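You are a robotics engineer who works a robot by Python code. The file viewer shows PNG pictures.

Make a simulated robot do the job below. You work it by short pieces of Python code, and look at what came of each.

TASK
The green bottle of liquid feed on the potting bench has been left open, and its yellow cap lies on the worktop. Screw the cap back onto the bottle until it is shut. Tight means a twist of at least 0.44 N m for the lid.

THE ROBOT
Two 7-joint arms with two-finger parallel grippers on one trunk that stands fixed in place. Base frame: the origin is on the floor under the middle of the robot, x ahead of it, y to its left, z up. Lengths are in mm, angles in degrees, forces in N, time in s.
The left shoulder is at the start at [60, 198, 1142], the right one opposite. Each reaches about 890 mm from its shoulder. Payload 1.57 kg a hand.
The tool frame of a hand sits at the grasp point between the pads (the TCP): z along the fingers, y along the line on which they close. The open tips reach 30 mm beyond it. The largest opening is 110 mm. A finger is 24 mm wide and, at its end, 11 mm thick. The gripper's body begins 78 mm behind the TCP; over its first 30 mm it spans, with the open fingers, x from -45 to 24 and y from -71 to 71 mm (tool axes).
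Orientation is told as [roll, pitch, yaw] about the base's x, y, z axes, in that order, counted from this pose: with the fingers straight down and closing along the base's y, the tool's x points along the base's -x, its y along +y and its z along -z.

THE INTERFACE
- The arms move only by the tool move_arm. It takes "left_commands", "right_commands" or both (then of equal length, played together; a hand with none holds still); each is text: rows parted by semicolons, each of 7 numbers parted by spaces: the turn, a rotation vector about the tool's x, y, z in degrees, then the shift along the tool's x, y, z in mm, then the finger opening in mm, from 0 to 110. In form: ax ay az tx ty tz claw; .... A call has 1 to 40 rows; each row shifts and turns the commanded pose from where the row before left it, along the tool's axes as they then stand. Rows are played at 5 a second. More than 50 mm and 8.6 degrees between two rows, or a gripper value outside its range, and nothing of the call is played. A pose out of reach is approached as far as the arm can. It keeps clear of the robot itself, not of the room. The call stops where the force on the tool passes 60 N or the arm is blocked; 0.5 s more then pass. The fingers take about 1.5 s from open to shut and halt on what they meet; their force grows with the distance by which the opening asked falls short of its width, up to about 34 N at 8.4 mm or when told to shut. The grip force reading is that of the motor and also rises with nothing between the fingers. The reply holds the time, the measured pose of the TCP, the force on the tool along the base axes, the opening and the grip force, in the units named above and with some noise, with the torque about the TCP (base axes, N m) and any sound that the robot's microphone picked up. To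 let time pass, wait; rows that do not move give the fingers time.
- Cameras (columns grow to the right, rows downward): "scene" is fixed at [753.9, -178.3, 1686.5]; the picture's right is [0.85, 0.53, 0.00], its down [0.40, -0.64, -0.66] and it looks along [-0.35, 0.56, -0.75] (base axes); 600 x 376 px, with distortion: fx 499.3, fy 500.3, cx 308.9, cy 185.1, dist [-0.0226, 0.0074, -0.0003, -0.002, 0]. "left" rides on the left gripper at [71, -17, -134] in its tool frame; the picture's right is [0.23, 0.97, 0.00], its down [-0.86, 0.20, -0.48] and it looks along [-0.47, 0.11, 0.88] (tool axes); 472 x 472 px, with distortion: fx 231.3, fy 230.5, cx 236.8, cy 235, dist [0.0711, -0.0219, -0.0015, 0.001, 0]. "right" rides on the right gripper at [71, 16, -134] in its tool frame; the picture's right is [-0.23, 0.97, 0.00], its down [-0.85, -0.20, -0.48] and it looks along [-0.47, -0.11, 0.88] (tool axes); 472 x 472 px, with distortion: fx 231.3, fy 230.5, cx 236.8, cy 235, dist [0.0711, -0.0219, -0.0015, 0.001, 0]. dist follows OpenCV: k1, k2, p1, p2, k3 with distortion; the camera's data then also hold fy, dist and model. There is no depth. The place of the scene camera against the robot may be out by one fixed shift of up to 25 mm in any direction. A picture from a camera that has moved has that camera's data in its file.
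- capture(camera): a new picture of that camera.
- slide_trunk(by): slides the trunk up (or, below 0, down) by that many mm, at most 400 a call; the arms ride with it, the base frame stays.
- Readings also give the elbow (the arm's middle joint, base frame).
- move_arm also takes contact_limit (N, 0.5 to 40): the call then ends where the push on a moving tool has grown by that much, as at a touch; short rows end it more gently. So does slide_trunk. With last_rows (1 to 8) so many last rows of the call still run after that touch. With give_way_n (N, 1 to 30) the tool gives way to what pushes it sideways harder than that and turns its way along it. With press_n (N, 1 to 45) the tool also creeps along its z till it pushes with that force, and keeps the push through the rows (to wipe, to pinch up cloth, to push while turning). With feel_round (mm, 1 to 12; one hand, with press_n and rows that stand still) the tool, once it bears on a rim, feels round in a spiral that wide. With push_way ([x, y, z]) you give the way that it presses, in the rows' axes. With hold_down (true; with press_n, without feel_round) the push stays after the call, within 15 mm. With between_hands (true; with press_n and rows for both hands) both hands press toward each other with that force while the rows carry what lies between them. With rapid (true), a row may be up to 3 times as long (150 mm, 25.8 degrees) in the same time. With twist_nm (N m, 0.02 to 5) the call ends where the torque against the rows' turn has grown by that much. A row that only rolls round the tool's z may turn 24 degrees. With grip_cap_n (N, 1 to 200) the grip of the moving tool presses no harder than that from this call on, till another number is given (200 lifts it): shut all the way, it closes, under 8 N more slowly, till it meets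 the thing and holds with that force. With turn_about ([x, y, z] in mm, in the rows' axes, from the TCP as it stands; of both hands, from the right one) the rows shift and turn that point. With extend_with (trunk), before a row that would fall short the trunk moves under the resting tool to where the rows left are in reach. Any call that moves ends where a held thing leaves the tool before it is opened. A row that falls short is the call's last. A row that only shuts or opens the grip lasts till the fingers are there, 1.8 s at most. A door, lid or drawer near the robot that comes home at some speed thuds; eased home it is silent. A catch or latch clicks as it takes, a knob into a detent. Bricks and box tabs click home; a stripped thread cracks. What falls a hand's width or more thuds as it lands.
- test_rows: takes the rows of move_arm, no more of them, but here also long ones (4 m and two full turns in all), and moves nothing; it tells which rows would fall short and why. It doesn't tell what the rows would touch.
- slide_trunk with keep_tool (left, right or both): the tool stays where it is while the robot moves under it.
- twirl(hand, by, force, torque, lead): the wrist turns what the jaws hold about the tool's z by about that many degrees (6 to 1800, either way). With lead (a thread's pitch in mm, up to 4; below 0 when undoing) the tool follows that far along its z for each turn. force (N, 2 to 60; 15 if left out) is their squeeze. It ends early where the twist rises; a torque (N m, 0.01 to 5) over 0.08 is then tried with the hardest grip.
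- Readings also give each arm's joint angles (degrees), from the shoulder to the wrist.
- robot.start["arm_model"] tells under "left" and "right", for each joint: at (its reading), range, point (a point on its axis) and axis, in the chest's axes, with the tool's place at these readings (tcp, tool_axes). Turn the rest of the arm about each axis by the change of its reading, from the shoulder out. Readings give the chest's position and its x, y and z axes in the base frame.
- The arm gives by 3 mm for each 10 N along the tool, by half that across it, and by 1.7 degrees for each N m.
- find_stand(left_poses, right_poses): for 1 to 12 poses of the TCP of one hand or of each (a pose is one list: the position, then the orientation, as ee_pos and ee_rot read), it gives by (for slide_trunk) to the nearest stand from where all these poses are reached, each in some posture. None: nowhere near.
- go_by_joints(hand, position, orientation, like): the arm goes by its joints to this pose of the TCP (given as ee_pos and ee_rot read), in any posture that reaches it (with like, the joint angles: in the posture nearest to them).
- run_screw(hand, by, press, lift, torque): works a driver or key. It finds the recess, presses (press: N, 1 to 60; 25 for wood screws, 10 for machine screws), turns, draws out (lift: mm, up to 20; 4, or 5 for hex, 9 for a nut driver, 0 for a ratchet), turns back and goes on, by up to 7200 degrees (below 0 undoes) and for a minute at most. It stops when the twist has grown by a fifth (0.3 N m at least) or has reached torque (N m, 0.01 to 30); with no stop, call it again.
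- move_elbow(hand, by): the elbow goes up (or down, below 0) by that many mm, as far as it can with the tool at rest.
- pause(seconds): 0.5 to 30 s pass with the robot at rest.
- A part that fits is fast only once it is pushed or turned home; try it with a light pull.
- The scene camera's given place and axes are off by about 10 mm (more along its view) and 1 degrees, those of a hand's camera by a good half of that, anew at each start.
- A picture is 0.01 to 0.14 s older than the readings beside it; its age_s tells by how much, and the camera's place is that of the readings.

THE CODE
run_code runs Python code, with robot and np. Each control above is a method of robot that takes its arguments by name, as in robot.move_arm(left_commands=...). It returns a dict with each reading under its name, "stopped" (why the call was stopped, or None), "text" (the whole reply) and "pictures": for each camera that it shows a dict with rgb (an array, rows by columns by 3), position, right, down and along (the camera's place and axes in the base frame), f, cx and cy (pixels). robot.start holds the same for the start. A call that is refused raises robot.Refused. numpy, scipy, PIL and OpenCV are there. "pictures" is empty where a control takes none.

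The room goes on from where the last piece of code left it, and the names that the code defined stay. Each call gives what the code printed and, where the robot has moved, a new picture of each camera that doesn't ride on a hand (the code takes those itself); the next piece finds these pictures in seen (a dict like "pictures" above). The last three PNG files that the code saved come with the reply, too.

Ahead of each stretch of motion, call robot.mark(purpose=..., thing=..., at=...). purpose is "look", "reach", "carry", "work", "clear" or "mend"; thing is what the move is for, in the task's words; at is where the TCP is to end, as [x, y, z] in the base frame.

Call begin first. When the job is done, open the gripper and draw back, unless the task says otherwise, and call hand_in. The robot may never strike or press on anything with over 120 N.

Request:
begin()

```text
The code runs in /workdir/runs/start0.
time: 0.0
left_ee_pos: [282.2, 366.4, 1184.2]
left_ee_rot: [0.0, 0.0, 0.1]
left_force: [-0.5, -1.1, 0.4]
left_wrist_torque: [-0.03, 0.01, 0.01]
left_grip_width: 109.9
left_gripper_force: 0.1
left_joint angles: [62.0, -33.0, 28.6, 116.8, -1.1, 80.8, -35.8]
left_elbow: [8.1, 167.5, 1447.6]
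right_ee_pos: [390.7, 19.8, 1186.6]
right_ee_rot: [-0.1, -0.2, 0.0]
right_force: [1.0, -0.3, -0.4]
right_wrist_torque: [0.02, 0.02, 0.01]
right_grip_width: 110.1
right_gripper_force: 0.0
right_joint angles: [-79.7, 22.0, -46.3, 95.0, -0.9, 80.8, 34.2]
right_elbow: [109.7, -168.6, 1446.9]
trunk travel left (down, up): [-590.0, 0.0]
chest position: [0.0, 0.3, 1141.6]
chest axes: [[1.0, 0.0, -0.0007], [0.0, 1.0, -0.0006], [0.0007, 0.0006, 1.0]]
at 0 s; pictures: scene
```

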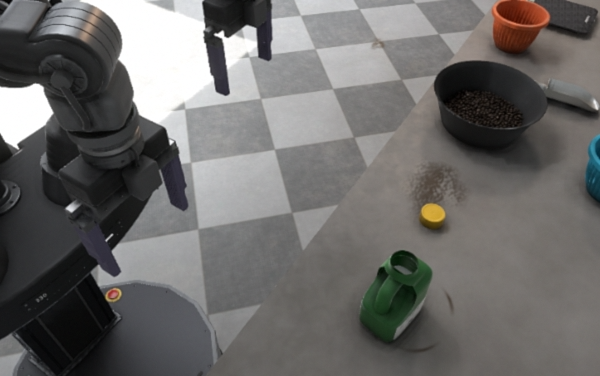

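```python
import json, pprint
from PIL import Image
for k,v in robot.start.items():
    if k not in('pictures','text'): print(k, ':', v)
p=robot.start['pictures']
for c in p:
    print(c,{k:v for k,v in p[c].items() if k!='rgb'})
S=p['scene']
Image.fromarray(S['rgb']).resize((1800,1128),Image.LANCZOS).save('scene0.png')
L=robot.capture(camera='left'); R=robot.capture(camera='right')
print(R['text'])
L=L['pictures']['left'];R=R['pictures']['right']
Image.fromarray(np.hstack([L['rgb'],R['rgb']])).resize((1888,944),Image.LANCZOS).save('hands0.png')
print({k:v for k,v in R.items() if k!='rgb'})
```

```text
stopped : None
time : 0.0
left_ee_pos : [282.2, 366.4, 1184.2]
left_ee_rot : [0.0, 0.0, 0.1]
left_force : [-0.5, -1.1, 0.4]
left_wrist_torque : [-0.03, 0.01, 0.01]
left_grip_width : 109.9
left_gripper_force : 0.1
left_joint angles : [62.0, -33.0, 28.6, 116.8, -1.1, 80.8, -35.8]
left_elbow : [8.1, 167.5, 1447.6]
right_ee_pos : [390.7, 19.8, 1186.6]
right_ee_rot : [-0.1, -0.2, 0.0]
right_force : [1.0, -0.3, -0.4]
right_wrist_torque : [0.02, 0.02, 0.01]
right_grip_width : 110.1
right_gripper_force : 0.0
right_joint angles : [-79.7, 22.0, -46.3, 95.0, -0.9, 80.8, 34.2]
right_elbow : [109.7, -168.6, 1446.9]
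trunk travel left (down, up) : [-590.0, 0.0]
chest position : [0.0, 0.3, 1141.6]
chest axes : [[1.0, 0.0, -0.0007], [0.0, 1.0, -0.0006], [0.0007, 0.0006, 1.0]]
arm_model : {'left': {'at': [61.98, -33.0, 28.6, 116.83, -1.09, 80.78, -35.76], 'range': [[-129.0, 129.0], [-84.0, 118.0], [-147.0, 147.0], [2.0, 147.0], [-164.0, 164.0], [-81.0, 81.0], [-172.0, 172.0]], 'point': [[59.3, 142.8, -150.2], [59.2, 197.7, 0.4], [35.5, 182.5, 88.4], [7.9, 167.3, 304.7], [98.1, 233.0, 323.4], [280.6, 364.4, 287.3], [280.7, 364.6, 217.3]], 'axis': [[-0.0006, 0.3423, 0.9396], [-0.8827, 0.4414, -0.1614], [0.2565, 0.1646, -0.9524], [-0.5865, 0.8098, -0.018], [-0.8013, -0.5769, 0.1584], [-0.5841, 0.8117, 0.0009], [-0.0009, -0.0018, 1.0]], 'slides': [False, False, False, False, False, False, False], 'tcp': [280.9, 364.9, 44.3], 'tool_axes': [[-1.0, 0.0002, -0.0009], [0.0002, 1.0, 0.0018], [0.0009, 0.0018, -1.0]]}, 'right': {'at': [-79.71, 21.95, -46.33, 94.97, -0.88, 80.78, 34.19], 'range': [[-129.0, 129.0], [-84.0, 118.0], [-147.0, 147.0], [2.0, 147.0], [-164.0, 164.0], [-81.0, 81.0], [-172.0, 172.0]], 'point': [[59.3, -144.1, -150.4], [59.2, -199.1, 0.2], [65.3, -196.7, 92.3], [109.4, -170.7, 304.9], [202.0, -108.5, 323.8], [388.2, 17.9, 288.3], [388.4, 18.0, 218.3]], 'axis': [[0.0006, 0.3435, -0.9392], [-0.984, 0.1677, 0.0607], [0.0661, 0.0269, 0.9975], [-0.5596, 0.8286, 0.0147], [0.8173, 0.5547, -0.1559], [-0.5616, 0.8274, -0.0004], [0.0037, 0.0021, -1.0]], 'slides': [False, False, False, False, False, False, False], 'tcp': [389.1, 18.4, 45.3], 'tool_axes': [[-1.0, 0.0004, -0.0037], [0.0004, 1.0, 0.0021], [0.0037, 0.0021, -1.0]]}}
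scene {'position': array([ 753.9, -178.3, 1686.5]), 'right': array([0.8506, 0.5259, 0.    ]), 'down': array([ 0.3963, -0.6409, -0.6574]), 'along': array([-0.3457,  0.5592, -0.7535]), 'f': 499.3, 'cx': 308.9, 'cy': 185.1, 'fy': 500.3, 'dist': array([-0.0226,  0.0074, -0.0003, -0.002 ,  0.    ]), 'model': 'radial', 'age_s': 0.088}
right {'position': array([ 320.4,   37.5, 1321.1]), 'right': array([0.2273, 0.9739, 0.0013]), 'down': array([ 0.8538, -0.1999,  0.4807]), 'along': array([ 0.4684, -0.1081, -0.8769]), 'f': 231.3, 'cx': 236.8, 'cy': 235.0, 'fy': 230.5, 'dist': array([ 0.0711, -0.0219, -0.0015,  0.001 ,  0.    ]), 'model': 'radial', 'age_s': 0.023}
left {'position': array([ 211.2,  349.4, 1320.4]), 'right': array([-0.2279,  0.9737, -0.    ]), 'down': array([0.8549, 0.2001, 0.4788]), 'along': array([ 0.4662,  0.1091, -0.878 ]), 'f': 231.3, 'cx': 236.8, 'cy': 235.0, 'fy': 230.5, 'dist': array([ 0.0711, -0.0219, -0.0015,  0.001 ,  0.    ]), 'model': 'radial', 'age_s': 0.045}
taken
{'position': array([ 320.4,   37.5, 1321.1]), 'right': array([0.2273, 0.9739, 0.0013]), 'down': array([ 0.8538, -0.1999,  0.4807]), 'along': array([ 0.4684, -0.1081, -0.8769]), 'f': 231.3, 'cx': 236.8, 'cy': 235.0, 'fy': 230.5, 'dist': array([ 0.0711, -0.0219, -0.0015,  0.001 ,  0.    ]), 'model': 'radial', 'age_s': 0.023}
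at 0 s; pictures: scene0.png, hands0.png
```

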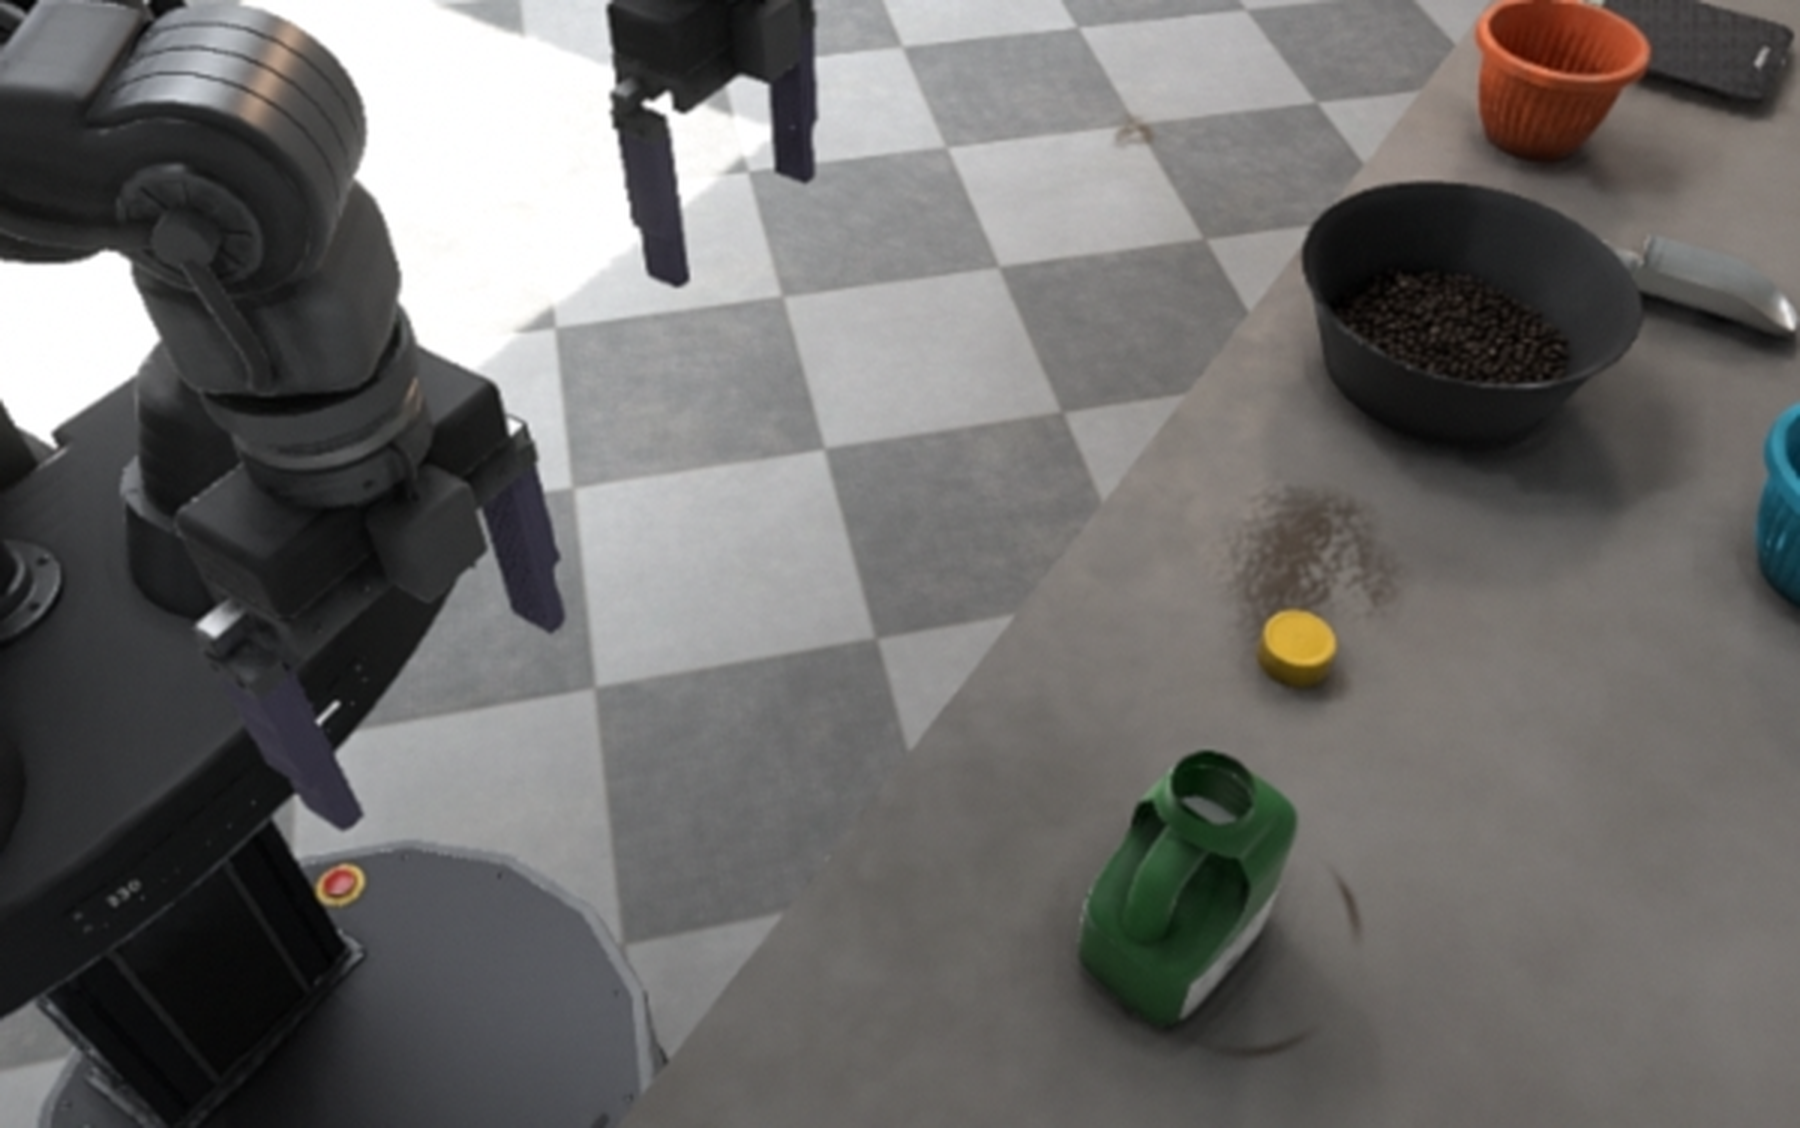

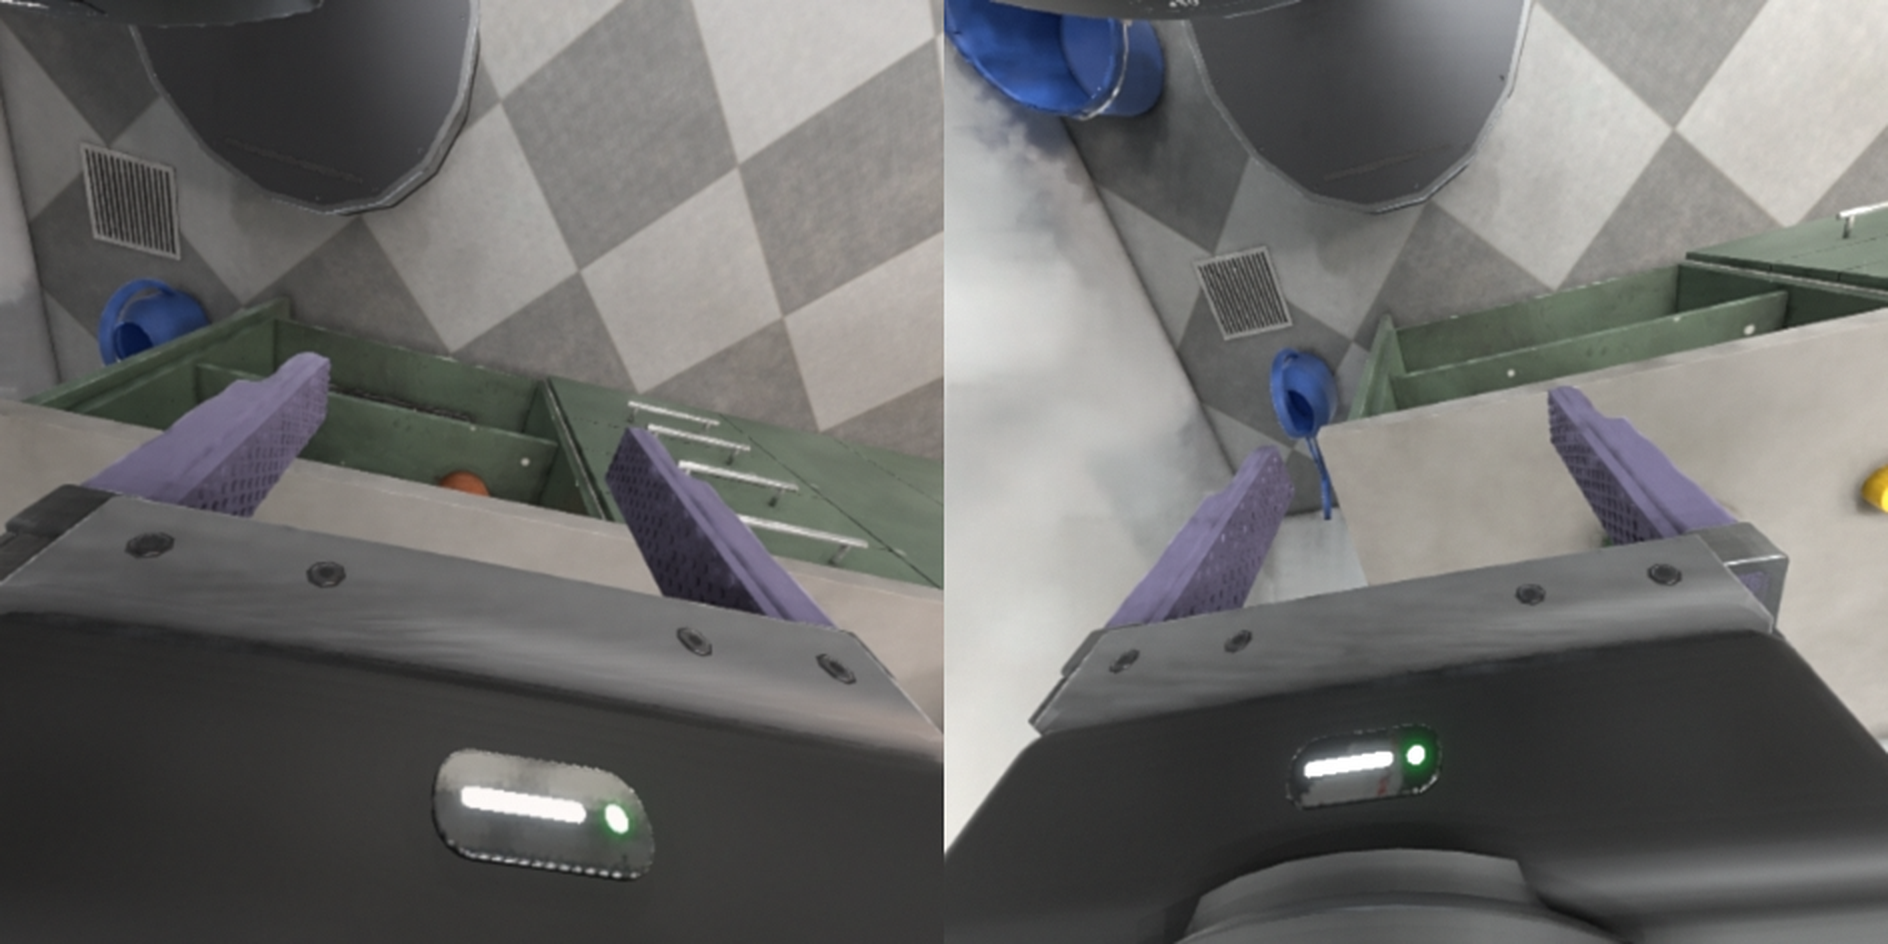

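```python
import cv2
from scipy.spatial.transform import Rotation as Rot
def Kd(c):
    return np.array([[c['f'],0,c['cx']],[0,c.get('fy',c['f']),c['cy']],[0,0,1.]]), np.array(c.get('dist',np.zeros(5)),float)
def Rc(c):
    M=np.array([c['right'],c['down'],c['along']],float).T
    u,_,vt=np.linalg.svd(M); return u@vt
def ray(c,u,v):
    K,d=Kd(c)
    n=cv2.undistortPointsIter(np.array([[[u,v]]],float),K,d,None,None,(3,100,1e-10))[0,0]
    r=Rc(c)@np.array([n[0],n[1],1.]); return np.array(c['position'],float), r/np.linalg.norm(r)
def onz(c,u,v,z):
    o,r=ray(c,u,v); return o+r*(z-o[2])/r[2]
def proj(c,P):
    K,d=Kd(c); P=np.atleast_2d(np.array(P,float))
    Q=(P-np.array(c['position']))@Rc(c)
    return cv2.projectPoints(Q,np.zeros(3),np.zeros(3),K,d)[0][:,0]
def tri(rays):
    A=np.zeros((3,3));b=np.zeros(3)
    for o,r in rays:
        M=np.eye(3)-np.outer(r,r);A+=M;b+=M@o
    p=np.linalg.solve(A,b)
    return p,[float(np.linalg.norm((np.eye(3)-np.outer(r,r))@(p-o))) for o,r in rays]
def crop(c,u0,v0,u1,v1,s,name=None,gamma=1):
    im=Image.fromarray(c['rgb']).crop((u0,v0,u1,v1)).resize(((u1-u0)*s,(v1-v0)*s),Image.BICUBIC)
    if gamma!=1: im=Image.fromarray((255*(np.array(im)/255.)**gamma).astype('uint8'))
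    if name: im.save(name)
    return im
print(tri([ray(S,432.7,215),ray(R,473,245)]))
# bench edge
for z in (800,850,900,950):
    print(z,'scene',onz(S,208,375,z).round(),onz(S,303,250,z).round(),onz(S,490,12,z).round(),'R',onz(R,188,213,z).round(),onz(R,471,155,z).round(),'L',onz(L,150,231,z).round(),onz(L,471,293,z).round())
# average several scene pictures
ims=[robot.capture(camera='scene')['pictures']['scene']['rgb'].astype(float) for i in range(6)]
SA=dict(S); SA['rgb']=np.mean(ims,0).astype('uint8')
crop(SA,340,190,470,360,8,'b.png',0.75)
crop(R,400,190,472,300,8,'r.png')
```

```text
(array([651.4723373 , 425.18764828, 936.17373361]), [10.16782552898348, 10.167825528983474])
800 scene [430.   6. 800.] [432. 318. 800.] [ 462. 1469.  800.] R [ 512. -128.  800.] [525. 488. 800.] L [526. 199. 800.] [ 520. 1097.  800.]
850 scene [448.  -4. 850.] [450. 290. 850.] [ 478. 1376.  850.] R [ 494. -113.  850.] [506. 445. 850.] L [496. 213. 850.] [ 490. 1025.  850.]
900 scene [466. -15. 900.] [469. 262. 900.] [ 495. 1283.  900.] R [475. -97. 900.] [486. 401. 900.] L [466. 228. 900.] [461. 953. 900.]
950 scene [485. -25. 950.] [487. 234. 950.] [ 511. 1190.  950.] R [457. -81. 950.] [466. 358. 950.] L [435. 242. 950.] [431. 881. 950.]
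at 0 s; pictures: b.png, r.png
```

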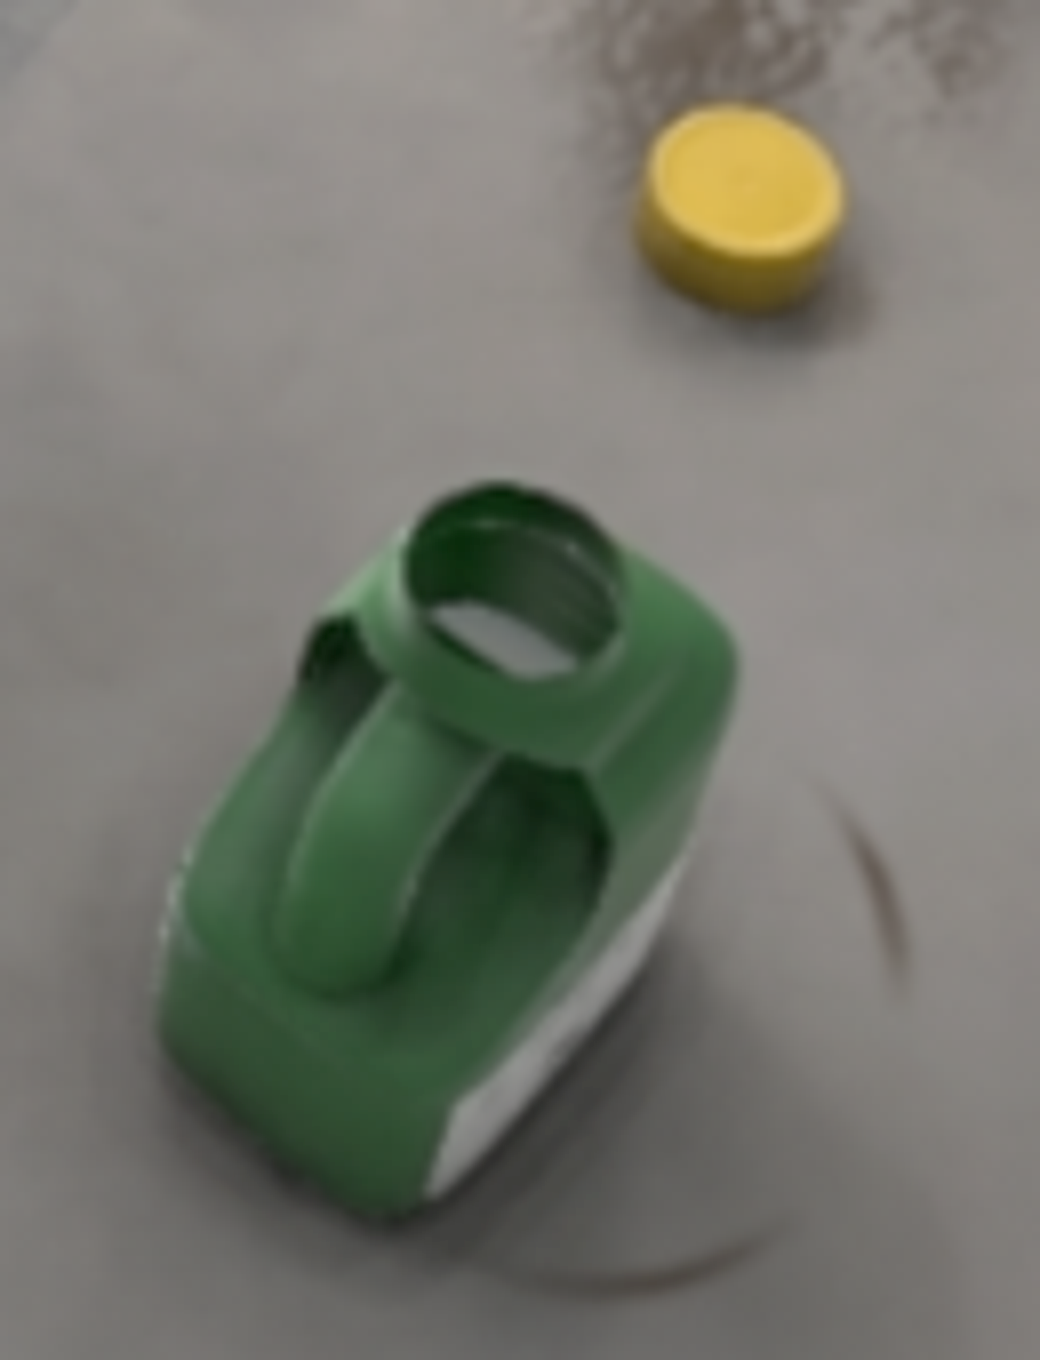

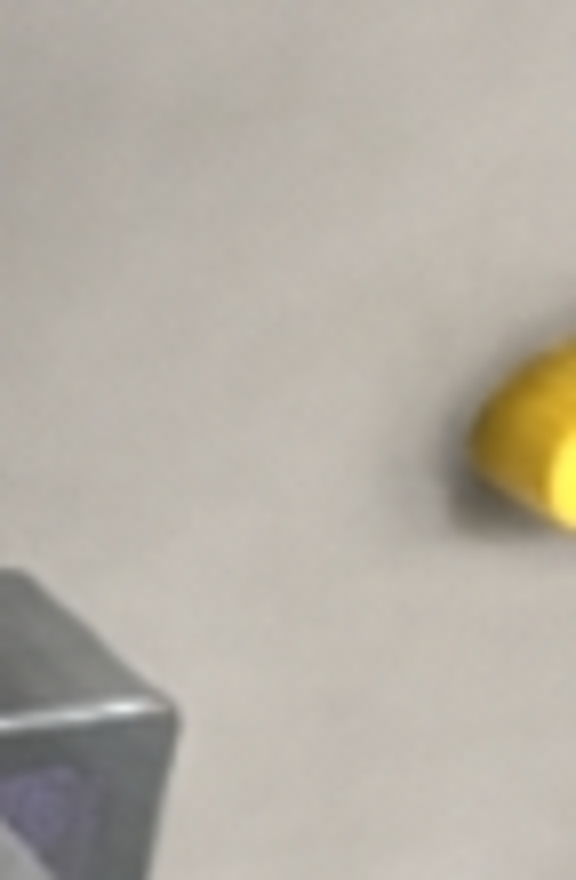

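```python
def cp(x,y,u0=340,v0=190,s=8): return (u0+x/s-0.5, v0+y/s-0.5)
for zt in (880,900,920):
    print('zt',zt)
    for n,xy in dict(left=(160,1040),near=(400,1225),near2=(430,1200),far=(650,960)).items(): print(' ',n,onz(S,*cp(*xy),zt).round())
    print('  cap top',onz(S,*cp(746,179),zt+22).round(), 'w',np.linalg.norm(onz(S,*cp(648,170),zt+22)-onz(S,*cp(845,190),zt+22)).round(1), 'cap bottom near',onz(S,*cp(745,312),zt).round(),'top near',onz(S,*cp(757,256),zt+22).round())
for z in range(1000,1160,20):
    print(z,onz(S,*cp(514,580),z).round(),np.linalg.norm(onz(S,*cp(403,570),z)-onz(S,*cp(627,592),z)).round(1))
```

```text
zt 880
  left [622. 203. 880.]
  near [685. 193. 880.]
  near2 [688. 201. 880.]
  far [705. 277. 880.]
  cap top [642. 474. 902.] w 48.8 cap bottom near [655. 453. 880.] top near [653. 453. 902.]
zt 900
  left [625. 194. 900.]
  near [686. 183. 900.]
  near2 [689. 191. 900.]
  far [706. 265. 900.]
  cap top [645. 457. 922.] w 47.5 cap bottom near [657. 437. 900.] top near [656. 437. 922.]
zt 920
  left [628. 184. 920.]
  near [688. 174. 920.]
  near2 [691. 182. 920.]
  far [708. 254. 920.]
  cap top [647. 441. 942.] w 46.3 cap bottom near [660. 421. 920.] top near [658. 421. 942.]
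1000 [ 655.  272. 1000.] 44.9
1020 [ 658.  259. 1020.] 43.6
1040 [ 661.  246. 1040.] 42.3
1060 [ 664.  233. 1060.] 41.0
1080 [ 667.  219. 1080.] 39.7
1100 [ 670.  206. 1100.] 38.4
1120 [ 673.  193. 1120.] 37.1
1140 [ 676.  180. 1140.] 35.8
at 0 s; pictures: none, as the robot has not moved
```

```python
from PIL import ImageDraw
R0=np.diag([-1.,1,-1])
def RT(rot): return Rot.from_euler('xyz',rot,degrees=True).as_matrix()@R0
def EU(M): return Rot.from_matrix(M@R0.T).as_euler('xyz',degrees=True)
def overlay(c,box,s,pts,name=None,gamma=1,lines=()):
    im=crop(c,*box,s,gamma=gamma); d=ImageDraw.Draw(im)
    if len(pts):
      for u,v in proj(c,pts):
        x=(u+.5-box[0])*s;y=(v+.5-box[1])*s; d.ellipse((x-2,y-2,x+2,y+2),fill=(255,0,0))
    for ln in lines:
        q=[((u+.5-box[0])*s,(v+.5-box[1])*s) for u,v in proj(c,ln)]; d.line(q,fill=(255,0,0),width=1)
    if name: im.save(name)
    return im
st=robot.start
ln=[]
for h in('left','right'):
    p=np.array(st[h+'_ee_pos']);M=RT(st[h+'_ee_rot'])
    for sg in(-1,1):
        ln.append([p+M@np.array([x,sg*y,z]) for x,y,z in[(-12,55,30),(12,55,30),(12,66,30),(-12,66,30),(-12,55,30),(-12,55,-40),(12,55,-40),(12,55,30)]])
overlay(SA,(50,0,290,290),5,[], 'f.png',0.6,ln)
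for pose in ([645,457,920,0,0,0],[660,250,1045,0,0,0],[660,250,1070,0,0,0],[640,250,1070,0,0,0],[620,250,1070,0,0,0],[630,440,920,0,0,0]):
    try:
        r=robot.find_stand(left_poses=[pose]); print(pose,r['text'])
    except Exception as e: print(pose,e)
```

```text
[645, 457, 920, 0, 0, 0] by: None
[660, 250, 1045, 0, 0, 0] by: None
[660, 250, 1070, 0, 0, 0] by: None
[640, 250, 1070, 0, 0, 0] by: 0.0
[620, 250, 1070, 0, 0, 0] by: 0.0
[630, 440, 920, 0, 0, 0] by: None
at 0 s; pictures: scene, f.png
```

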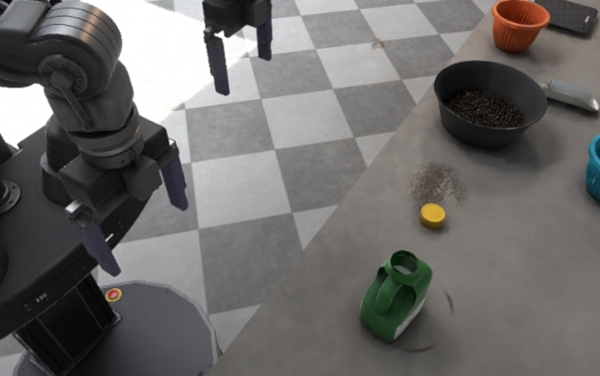

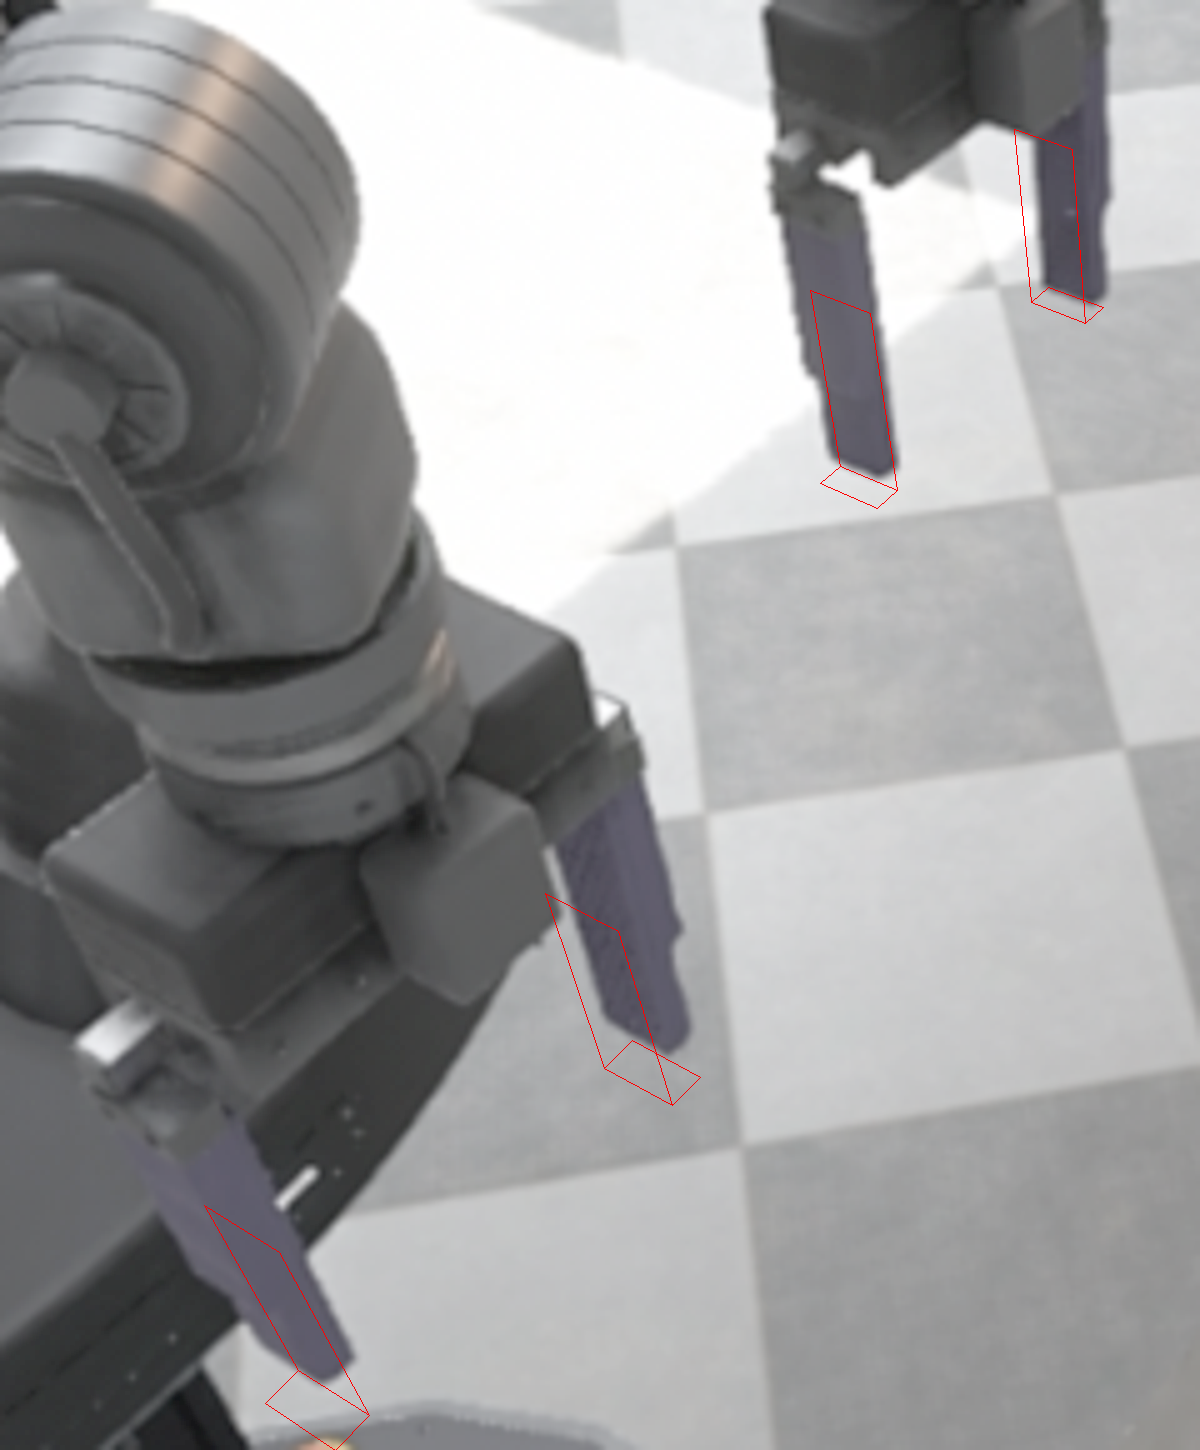

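```python
from scipy.optimize import least_squares
def fp(h,x,y,z=30):
    return np.array(st[h+'_ee_pos'])+RT(st[h+'_ee_rot'])@np.array([x,y,z])
obs=[(fp('right',-11,-64),(325,1385)),(fp('right',-11,-55),(355,1360)),(fp('right',-11,55),(668,1055)),(fp('right',-11,64),(690,1035)),(fp('right',11,55),(603,1018)),
(fp('left',-11,-64),(882,479)),(fp('left',-11,-55),(899,465)),(fp('left',11,-64),(831,457)),(fp('left',-11,55),(1095,302)),(fp('left',-11,64),(1106,292)),(fp('left',11,55),(1044,283))]
def adj(c,x):
    d=dict(c); Q=Rot.from_rotvec(np.radians(x[3:6])).as_matrix()
    d['position']=np.array(c['position'])+x[:3]
    for k in('right','down','along'): d[k]=Q@np.array(c[k])
    return d
def res(x):
    c=adj(SA,x); r=[]
    for P,q in obs: r+=list((proj(c,P)[0]-np.array(cp(*q,50,0,5)))/1.0)
    return np.r_[r,x[:3]/15,x[3:]/0.7]
sol=least_squares(res,np.zeros(6)); print(sol.x.round(2),sol.fun.round(1))
SC=adj(SA,sol.x)
for z in (860,880,900,920):
    print(z,'scene edge',onz(SC,208,375,z).round(),onz(SC,303,250,z).round(),onz(SC,490,12,z).round(),'R',onz(R,188,213,z).round(),onz(R,471,155,z).round(),'L',onz(L,150,231,z).round(),onz(L,471,293,z).round())
    print('   cap',onz(SC,*cp(746,179),z+22).round(),'neck',onz(SC,*cp(514,580),z+140).round(), [onz(SC,*cp(*q),z).round() for q in((160,1040),(400,1225),(650,960))])
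    print('   cap bottom (R)',onz(R,459,246,z).round())
AM=st['arm_model']
def fk(h,q,chest=np.array([0,0.3,1141.6]),full=False):
    m=AM[h]; Rm=np.eye(3); t=np.zeros(3); pts=[]
    for i in range(7):
        a=np.array(m['axis'][i]);a=a/np.linalg.norm(a);p=np.array(m['point'][i])
        pts.append(Rm@p+t+chest)
        Q=Rot.from_rotvec(a*np.radians(q[i]-m['at'][i])).as_matrix()
        t=Rm@(p-Q@p)+t; Rm=Rm@Q
    P=Rm@np.array(m['tcp'])+t+chest; M=Rm@np.array(m['tool_axes']).T
    return (P,M,pts) if full else (P,M)
def ik(h,P,M,q0=None,w=1e-3,margin=0.0,chest=np.array([0,0.3,1141.6])):
    m=AM[h]; q0=np.array(m['at'] if q0 is None else q0,float); lo,hi=np.array(m['range']).T; lo=lo+margin;hi=hi-margin
    def f(q):
        p,mm=fk(h,q,chest); return np.r_[p-P,4*np.degrees(Rot.from_matrix(mm@M.T).as_rotvec()),w*(q-q0)]
    s=least_squares(f,np.clip(q0,lo+1e-3,hi-1e-3),bounds=(lo,hi))
    return s.x,np.linalg.norm(s.fun[:3]),np.linalg.norm(s.fun[3:6])/4
for P in ([660,250,1045],[650,250,1045],[640,250,1045],[660,250,1025],[660,250,1000],[645,457,915]):
    for pitch in(0,-3,-6,-10):
        q,e,a=ik('left',np.array(P),RT([0,pitch,0])); print(P,pitch,q.round(),round(e,1),round(a,1))
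```

```text
[ 10.5  -10.54 -12.28   0.81   0.14   0.66] [ 0.6 -0.1  0.2 -0.5 -0.6  0.6 -0.4  0.2  0.1  1.2  0.4 -0.5  0.4 -0.5
  0.4 -0.5 -0.7  0.2 -0.  -0.2 -0.4  0.2  0.7 -0.7 -0.8  1.2  0.2  0.9]
860 scene edge [462. -11. 860.] [459. 279. 860.] [ 469. 1375.  860.] R [ 490. -109.  860.] [502. 436. 860.] L [490. 216. 860.] [ 485. 1011.  860.]
   cap [640. 488. 882.] neck [ 660.  266. 1000.] [array([623., 209., 860.]), array([688., 199., 860.]), array([707., 285., 860.])]
   cap bottom (R) [708. 457. 860.]
880 scene edge [469. -15. 880.] [466. 268. 880.] [ 476. 1336.  880.] R [ 483. -103.  880.] [494. 419. 880.] L [478. 222. 880.] [473. 982. 880.]
   cap [643. 471. 902.] neck [ 663.  253. 1020.] [array([627., 199., 880.]), array([690., 189., 880.]), array([709., 274., 880.])]
   cap bottom (R) [691. 439. 880.]
900 scene edge [476. -20. 900.] [474. 256. 900.] [ 483. 1298.  900.] R [475. -97. 900.] [486. 401. 900.] L [466. 228. 900.] [461. 953. 900.]
   cap [646. 454. 922.] neck [ 666.  239. 1040.] [array([630., 189., 900.]), array([691., 180., 900.]), array([710., 262., 900.])]
   cap bottom (R) [674. 421. 900.]
920 scene edge [484. -24. 920.] [481. 245. 920.] [ 491. 1259.  920.] R [468. -90. 920.] [478. 384. 920.] L [454. 233. 920.] [449. 925. 920.]
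   cap [649. 436. 942.] neck [ 669.  226. 1060.] [array([634., 180., 920.]), array([693., 170., 920.]), array([712., 250., 920.])]
   cap bottom (R) [657. 402. 920.]
[660, 250, 1045] 0 [-11.  53. -25.  47.  -0.  81.  -5.] 0.5 0.2
[660, 250, 1045] -3 [  6.  48.  13.  53. -31.  79.   8.] 0.0 0.0
[660, 250, 1045] -6 [  7.  45.  14.  59. -32.  74.   9.] 0.0 0.0
[660, 250, 1045] -10 [  9.  41.  15.  66. -33.  67.  11.] 0.0 0.0
[650, 250, 1045] 0 [  1.  49.   3.  51. -22.  81.   4.] 0.0 0.0
[650, 250, 1045] -3 [  7.  46.  14.  58. -31.  77.   9.] 0.0 0.0
[650, 250, 1045] -6 [  8.  43.  15.  63. -32.  72.  11.] 0.0 0.0
[650, 250, 1045] -10 [ 10.  39.  16.  70. -33.  66.  12.] 0.0 0.0
[640, 250, 1045] 0 [  7.  46.  14.  56. -31.  81.   9.] 0.0 0.0
[640, 250, 1045] -3 [  8.  43.  15.  62. -32.  76.  10.] 0.0 0.0
[640, 250, 1045] -6 [  9.  40.  16.  67. -33.  71.  12.] 0.0 0.0
[640, 250, 1045] -10 [ 11.  37.  17.  73. -34.  65.  13.] 0.0 0.0
[660, 250, 1025] 0 [  4.  52.   8.  49. -27.  81.   5.] 0.0 0.0
[660, 250, 1025] -3 [  7.  49.  13.  55. -31.  76.   8.] 0.0 0.0
[660, 250, 1025] -6 [  8.  46.  14.  61. -32.  71.  10.] 0.0 0.0
[660, 250, 1025] -10 [  9.  42.  15.  68. -33.  64.  12.] 0.0 0.0
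[660, 250, 1000] 0 [  7.  53.  12.  51. -30.  78.   7.] 0.0 0.0
[660, 250, 1000] -3 [  8.  50.  12.  57. -31.  73.   9.] 0.0 0.0
[660, 250, 1000] -6 [  9.  47.  13.  63. -32.  68.  10.] 0.0 0.0
[660, 250, 1000] -10 [ 10.  43.  14.  70. -33.  61.  12.] 0.0 0.0
[645, 457, 915] 0 [ 24.  66.   8.  29. -26.  79. -18.] 0.0 0.0
[645, 457, 915] -3 [ 26.  60.   9.  40. -27.  71. -16.] 0.0 0.0
[645, 457, 915] -6 [ 27.  56.  10.  48. -27.  65. -15.] 0.0 0.0
[645, 457, 915] -10 [ 29.  52.  11.  56. -27.  58. -14.] 0.0 0.0
at 0 s; pictures: none, as the robot has not moved
```

```python
from scipy.spatial.transform import Slerp
cur={h:(np.array(st[h+'_ee_pos'],float),RT(st[h+'_ee_rot'])) for h in('left','right')}
def upd(r):
    global last
    last=r
    for h in('left','right'):
        if h+'_ee_pos' in r: cur[h]=(np.array(r[h+'_ee_pos'],float),RT(r[h+'_ee_rot']))
def rows_from(poses,start):
    P,M=start; out=[]
    for p,m,g in poses:
        rv=np.degrees(Rot.from_matrix(M.T@m).as_rotvec()); t=M.T@(np.array(p)-P)
        out.append(list(rv)+list(t)+[g]); P,M=np.array(p,float),m
    return out
def txt(rows): return '; '.join(' '.join('%.3f'%x for x in r) for r in rows)
def tr(h,poses):
    r=robot.test_rows(**{h+'_commands':txt(rows_from(poses,cur[h]))}); return r['text']
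for P,rot in [([646,454,932],[0,0,0]),([646,454,932],[0,-3,0]),([630,440,932],[0,0,0]),([666,239,1060],[0,0,0]),([650,239,1060],[0,0,0]),([640,239,1075],[0,0,0]),([630,239,1075],[0,0,0])]:
    print(P,rot,tr('left',[([560,400,1080],RT([0,-5,0]),80),(P,RT(rot),80)]))
```

```text
[646, 454, 932] [0, 0, 0] every row is in reach
[646, 454, 932] [0, -3, 0] every row is in reach
[630, 440, 932] [0, 0, 0] every row is in reach
[666, 239, 1060] [0, 0, 0] left hand would fall short: row 2 (row 2: joint 6 at its end (1 is at the shoulder); short by 25.0 mm and 1.0 degrees; no clear posture reaches the last pose from here; it does with the tool turned by [11.0, -11.0, 0.0] degrees about the base axes; with extend_with the robot looks for a place from which the rows are in reach)
[650, 239, 1060] [0, 0, 0] every row is in reach
[640, 239, 1075] [0, 0, 0] left hand would fall short: row 2 (row 2: joint 6 at its end (1 is at the shoulder); short by 4.0 mm and 0.0 degrees; no clear posture reaches the last pose from here; it does with the tool turned by [15.0, 0.0, 0.0] degrees about the base axes; with extend_with the robot looks for a place from which the rows are in reach)
[630, 239, 1075] [0, 0, 0] every row is in reach
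at 0 s; pictures: scene
```

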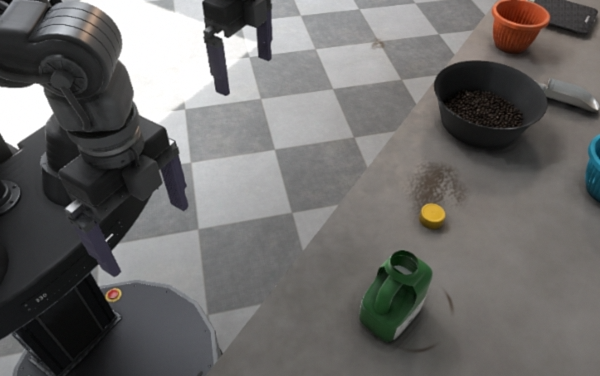

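```python
def side(az,t):
    a,t=np.radians(az),np.radians(t)
    d=np.array([np.sin(a),np.cos(a),0]); up=np.array([0,0,1.])
    z=d*np.cos(t)-up*np.sin(t); x=d*np.sin(t)+up*np.cos(t)
    return np.array([x,np.cross(z,x),z]).T
def ease(n,a=0.25):
    t=np.arange(1,n+1)/n; vm=1/(1-a)
    return np.where(t<a,vm*t*t/(2*a),np.where(t>1-a,1-vm*(1-t)**2/(2*a),vm*(t-a/2)))
def path(start,P1,M1,g0,g1,n,via=None,a=0.25):
    P0,M0=start; P1=np.array(P1,float); sl=Slerp([0,1],Rot.from_matrix([M0,M1])); out=[]
    for s in np.clip(ease(n,a),0,1):
        p=P0+(P1-P0)*s if via is None else (1-s)**2*P0+2*s*(1-s)*np.array(via)+s*s*P1
        out.append((p,sl(s).as_matrix(),g0+(g1-g0)*s))
    return out
def sim(h,poses,q0=None,every=3):
    q=np.array(q0 if q0 is not None else last[h+'_joint angles'],float)
    for i,(p,m,g) in enumerate(poses):
        q,e,a=ik(h,p,m,q,w=0.02)
        if i%every==0 or i==len(poses)-1: print(i,p.round(),q.round(),round(e,1),round(a,1),'elbow',fk(h,q,full=True)[2][3].round())
last=st
Mr=side(11,20); Gr=np.array([665,222,948.]); Pr=Gr-130*Mr[:,2]
print(Pr,EU(Mr),np.degrees(Rot.from_matrix(cur['right'][1].T@Mr).magnitude()))
n=22
pr=path(cur['right'],Pr,Mr,110,110,n,via=[560,30,1140])
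pl=path(cur['left'],[618,446,1000],RT([0,0,70]),110,80,n,via=[520,425,1130])
sim('right',pr); sim('left',pl)
print(robot.test_rows(left_commands=txt(rows_from(pl,cur['left'])),right_commands=txt(rows_from(pr,cur['right'])))['text'])
print(tr('right',pr+[(Gr,Mr,110),(Gr+[-35,0,0],Mr,110)]))
print(tr('left',pl+[([646,454,932],RT([0,0,70]),80)]))
```

```text
[641.69076536 102.08438332 992.46261863] [ 2.54444375e-14  7.00000000e+01 -1.01000000e+02] 117.33257875241463
0 [ 393.   20. 1186.] [-79.  23. -46.  94.  -0.  81.  34.] 0.0 0.0 elbow [ 112. -167. 1446.]
3 [ 420.   22. 1178.] [-61.  23. -32.  90.   2.  81.  38.] 0.1 0.0 elbow [ 148. -176. 1438.]
6 [ 472.   29. 1156.] [-46.  31. -27.  81.  15.  81.  42.] 0.0 0.0 elbow [ 200. -170. 1417.]
9 [ 523.   41. 1126.] [-35.  39. -26.  75.  30.  79.  46.] 0.0 0.0 elbow [ 247. -170. 1387.]
12 [ 567.   56. 1090.] [-26.  46. -23.  73.  45.  74.  51.] 0.0 0.0 elbow [ 284. -177. 1355.]
15 [ 606.   76. 1047.] [-19.  52. -18.  75.  60.  66.  53.] 0.0 0.0 elbow [ 312. -184. 1321.]
18 [ 633.   95. 1007.] [-14.  58. -13.  77.  74.  59.  52.] 0.0 0.0 elbow [ 331. -189. 1290.]
21 [642. 102. 992.] [-13.  60. -11.  77.  79.  57.  51.] 0.0 0.0 elbow [ 338. -190. 1278.]
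0 [ 285.  367. 1184.] [ 62. -32.  29. 116.  -1.  80. -35.] 0.0 0.0 elbow [  11.  171. 1447.]
3 [ 323.  376. 1174.] [ 67. -25.  36. 112.  -3.  78. -25.] 0.0 0.0 elbow [  37.  201. 1451.]
6 [ 395.  394. 1151.] [ 71.  -7.  50. 101. -14.  76.   0.] 0.0 0.0 elbow [  81.  283. 1440.]
9 [ 464.  411. 1122.] [ 59.  14.  51.  89. -31.  80.  26.] 0.0 0.0 elbow [ 132.  363. 1394.]
12 [ 524.  425. 1088.] [ 45.  27.  40.  76. -37.  81.  40.] 0.0 0.0 elbow [ 190.  382. 1354.]
15 [ 574.  436. 1048.] [ 36.  38.  30.  63. -38.  81.  50.] 0.0 0.0 elbow [ 243.  378. 1316.]
18 [ 608.  444. 1013.] [ 30.  47.  23.  51. -36.  81.  57.] 0.0 0.0 elbow [ 281.  366. 1279.]
21 [ 618.  446. 1000.] [ 28.  50.  19.  46. -35.  81.  59.] 0.0 0.0 elbow [ 293.  360. 1266.]
every row is in reach
every row is in reach
every row is in reach
at 0 s; pictures: scene
```

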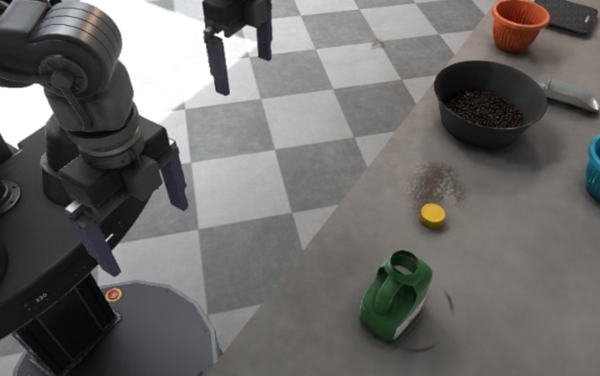

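```python
def go(left=None,right=None,**kw):
    a={}
    if left is not None: a['left_commands']=txt(rows_from(left,cur['left']))
    if right is not None: a['right_commands']=txt(rows_from(right,cur['right']))
    r=robot.move_arm(**a,**kw); upd(r); print(r['text']); return r
def cap(cam,n=3):
    ps=[robot.capture(camera=cam)['pictures'][cam] for i in range(n)]
    c=dict(ps[-1]); c['rgb']=np.mean([p['rgb'].astype(float) for p in ps],0).round().astype('uint8')
    for k in('position','right','down','along'): c[k]=np.mean([p[k] for p in ps],0)
    return c
robot.mark(purpose='reach',thing='yellow cap (left hand) and green bottle (right hand)',at=[618,446,1000])
r=go(pl,pr)
L1=cap('left');R1=cap('right');S1=cap('scene')
crop(L1,0,0,472,472,2,'l.png');crop(R1,0,0,472,472,2,'r.png')
```

```text
time: 6.2
left_ee_pos: [618.7, 445.7, 1002.0]
left_ee_rot: [-0.2, 0.0, 69.8]
left_force: [-0.4, 0.0, 0.2]
left_wrist_torque: [0.01, -0.02, 0.02]
left_grip_width: 79.9
left_gripper_force: 0.0
left_joint angles: [28.7, 48.9, 21.1, 48.5, -35.5, 80.4, 59.2]
left_elbow: [287.6, 364.5, 1271.7]
right_ee_pos: [641.7, 102.0, 992.5]
right_ee_rot: [-0.5, 70.1, -101.6]
right_force: [0.1, 0.2, 0.3]
right_wrist_torque: [0.01, 0.01, 0.04]
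right_grip_width: 110.1
right_gripper_force: 0.1
right_joint angles: [-11.9, 58.7, -10.3, 78.5, 78.9, 56.1, 50.3]
right_elbow: [337.2, -194.2, 1280.6]
left joints allow a turn about the tool's z of: [230.0, -120.0]
right joints allow a turn about the tool's z of: [120.0, -230.0]
trunk travel left (down, up): [-590.0, 0.0]
chest position: [2.5, 0.3, 1142.0]
chest axes: [[1.0, 0.0, -0.0026], [0.0, 1.0, -0.001], [0.0026, 0.001, 1.0]]
at 6 s; pictures: scene, l.png, r.png
```

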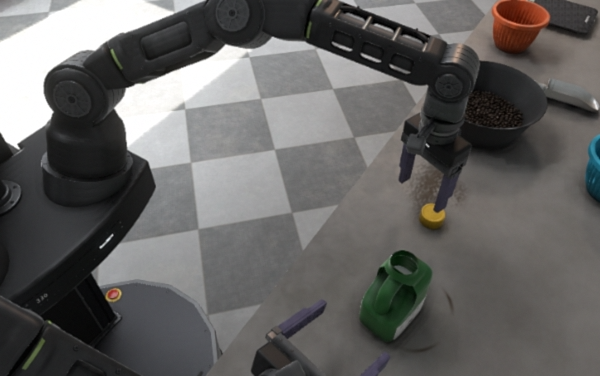

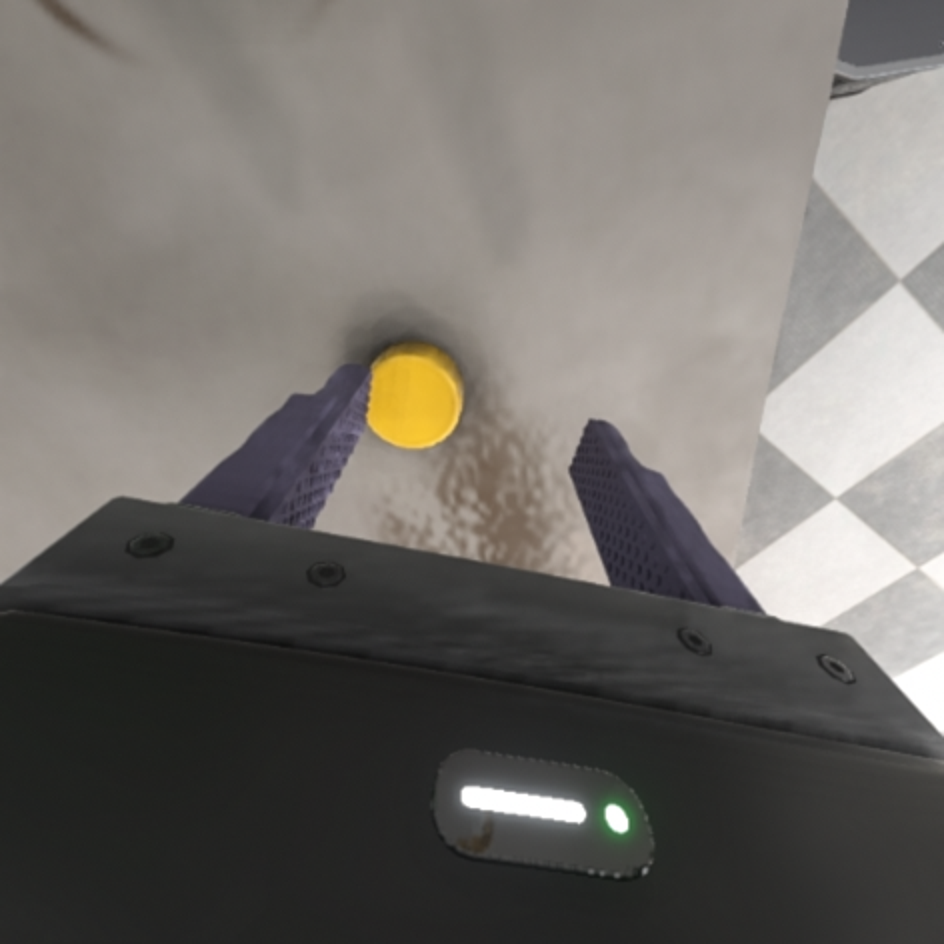

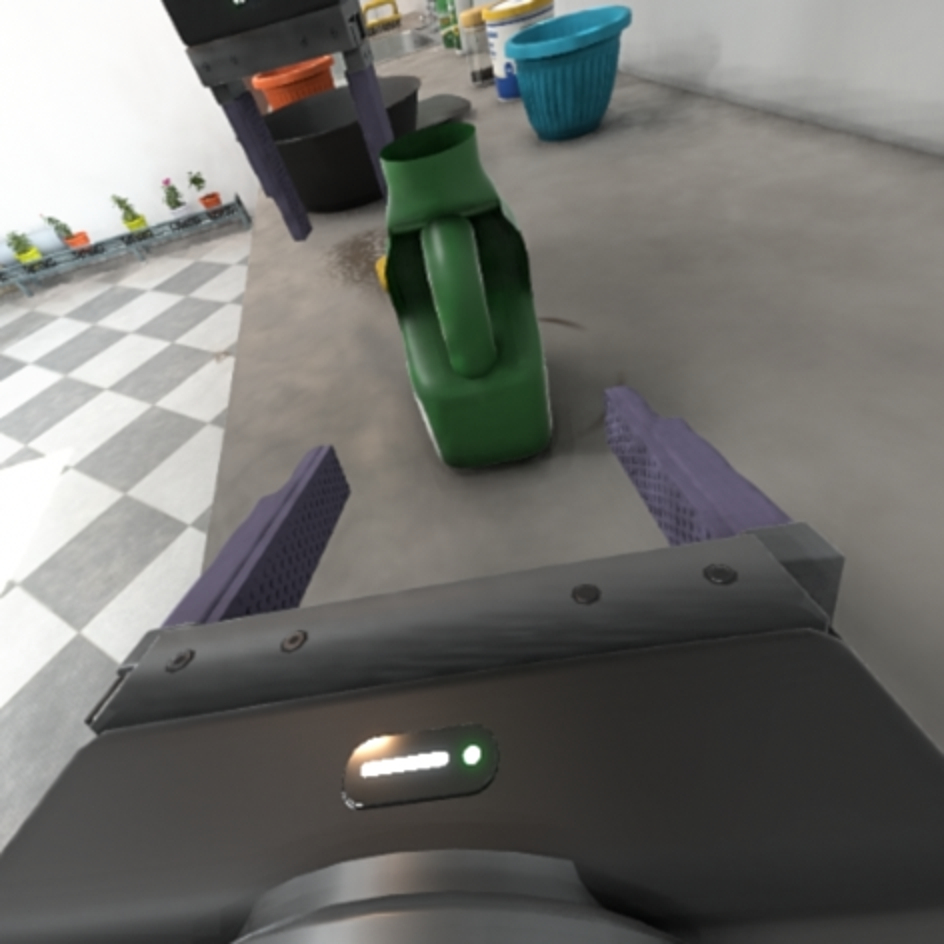

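```python
r1=last
def fing(r,h):
    p=np.array(r[h+'_ee_pos']);M=RT(r[h+'_ee_rot']);w=r[h+'_grip_width']/2; ln=[]
    for sg in(-1,1):
        ln.append([p+M@np.array([x,sg*(w+y),z]) for x,y,z in[(-12,0,30),(12,0,30),(12,11,30),(-12,11,30),(-12,0,30),(-12,0,-40),(12,0,-40),(12,0,30)]])
    return ln
overlay(L1,(140,150,340,280),8,[],'l.png',0.7,fing(r1,'left'))
overlay(R1,(130,40,350,280),6,[],'r.png',0.7,fing(r1,'right')+fing(r1,'left'))
overlay(S1,(270,140,480,376),6,[],'s.png',0.7,[]) 
overlay({**SC,'rgb':S1['rgb']},(270,140,480,376),6,[],'s.png',0.7,fing(r1,'right')+fing(r1,'left'))
```

```text
at 6 s; pictures: l.png, r.png, s.png
```

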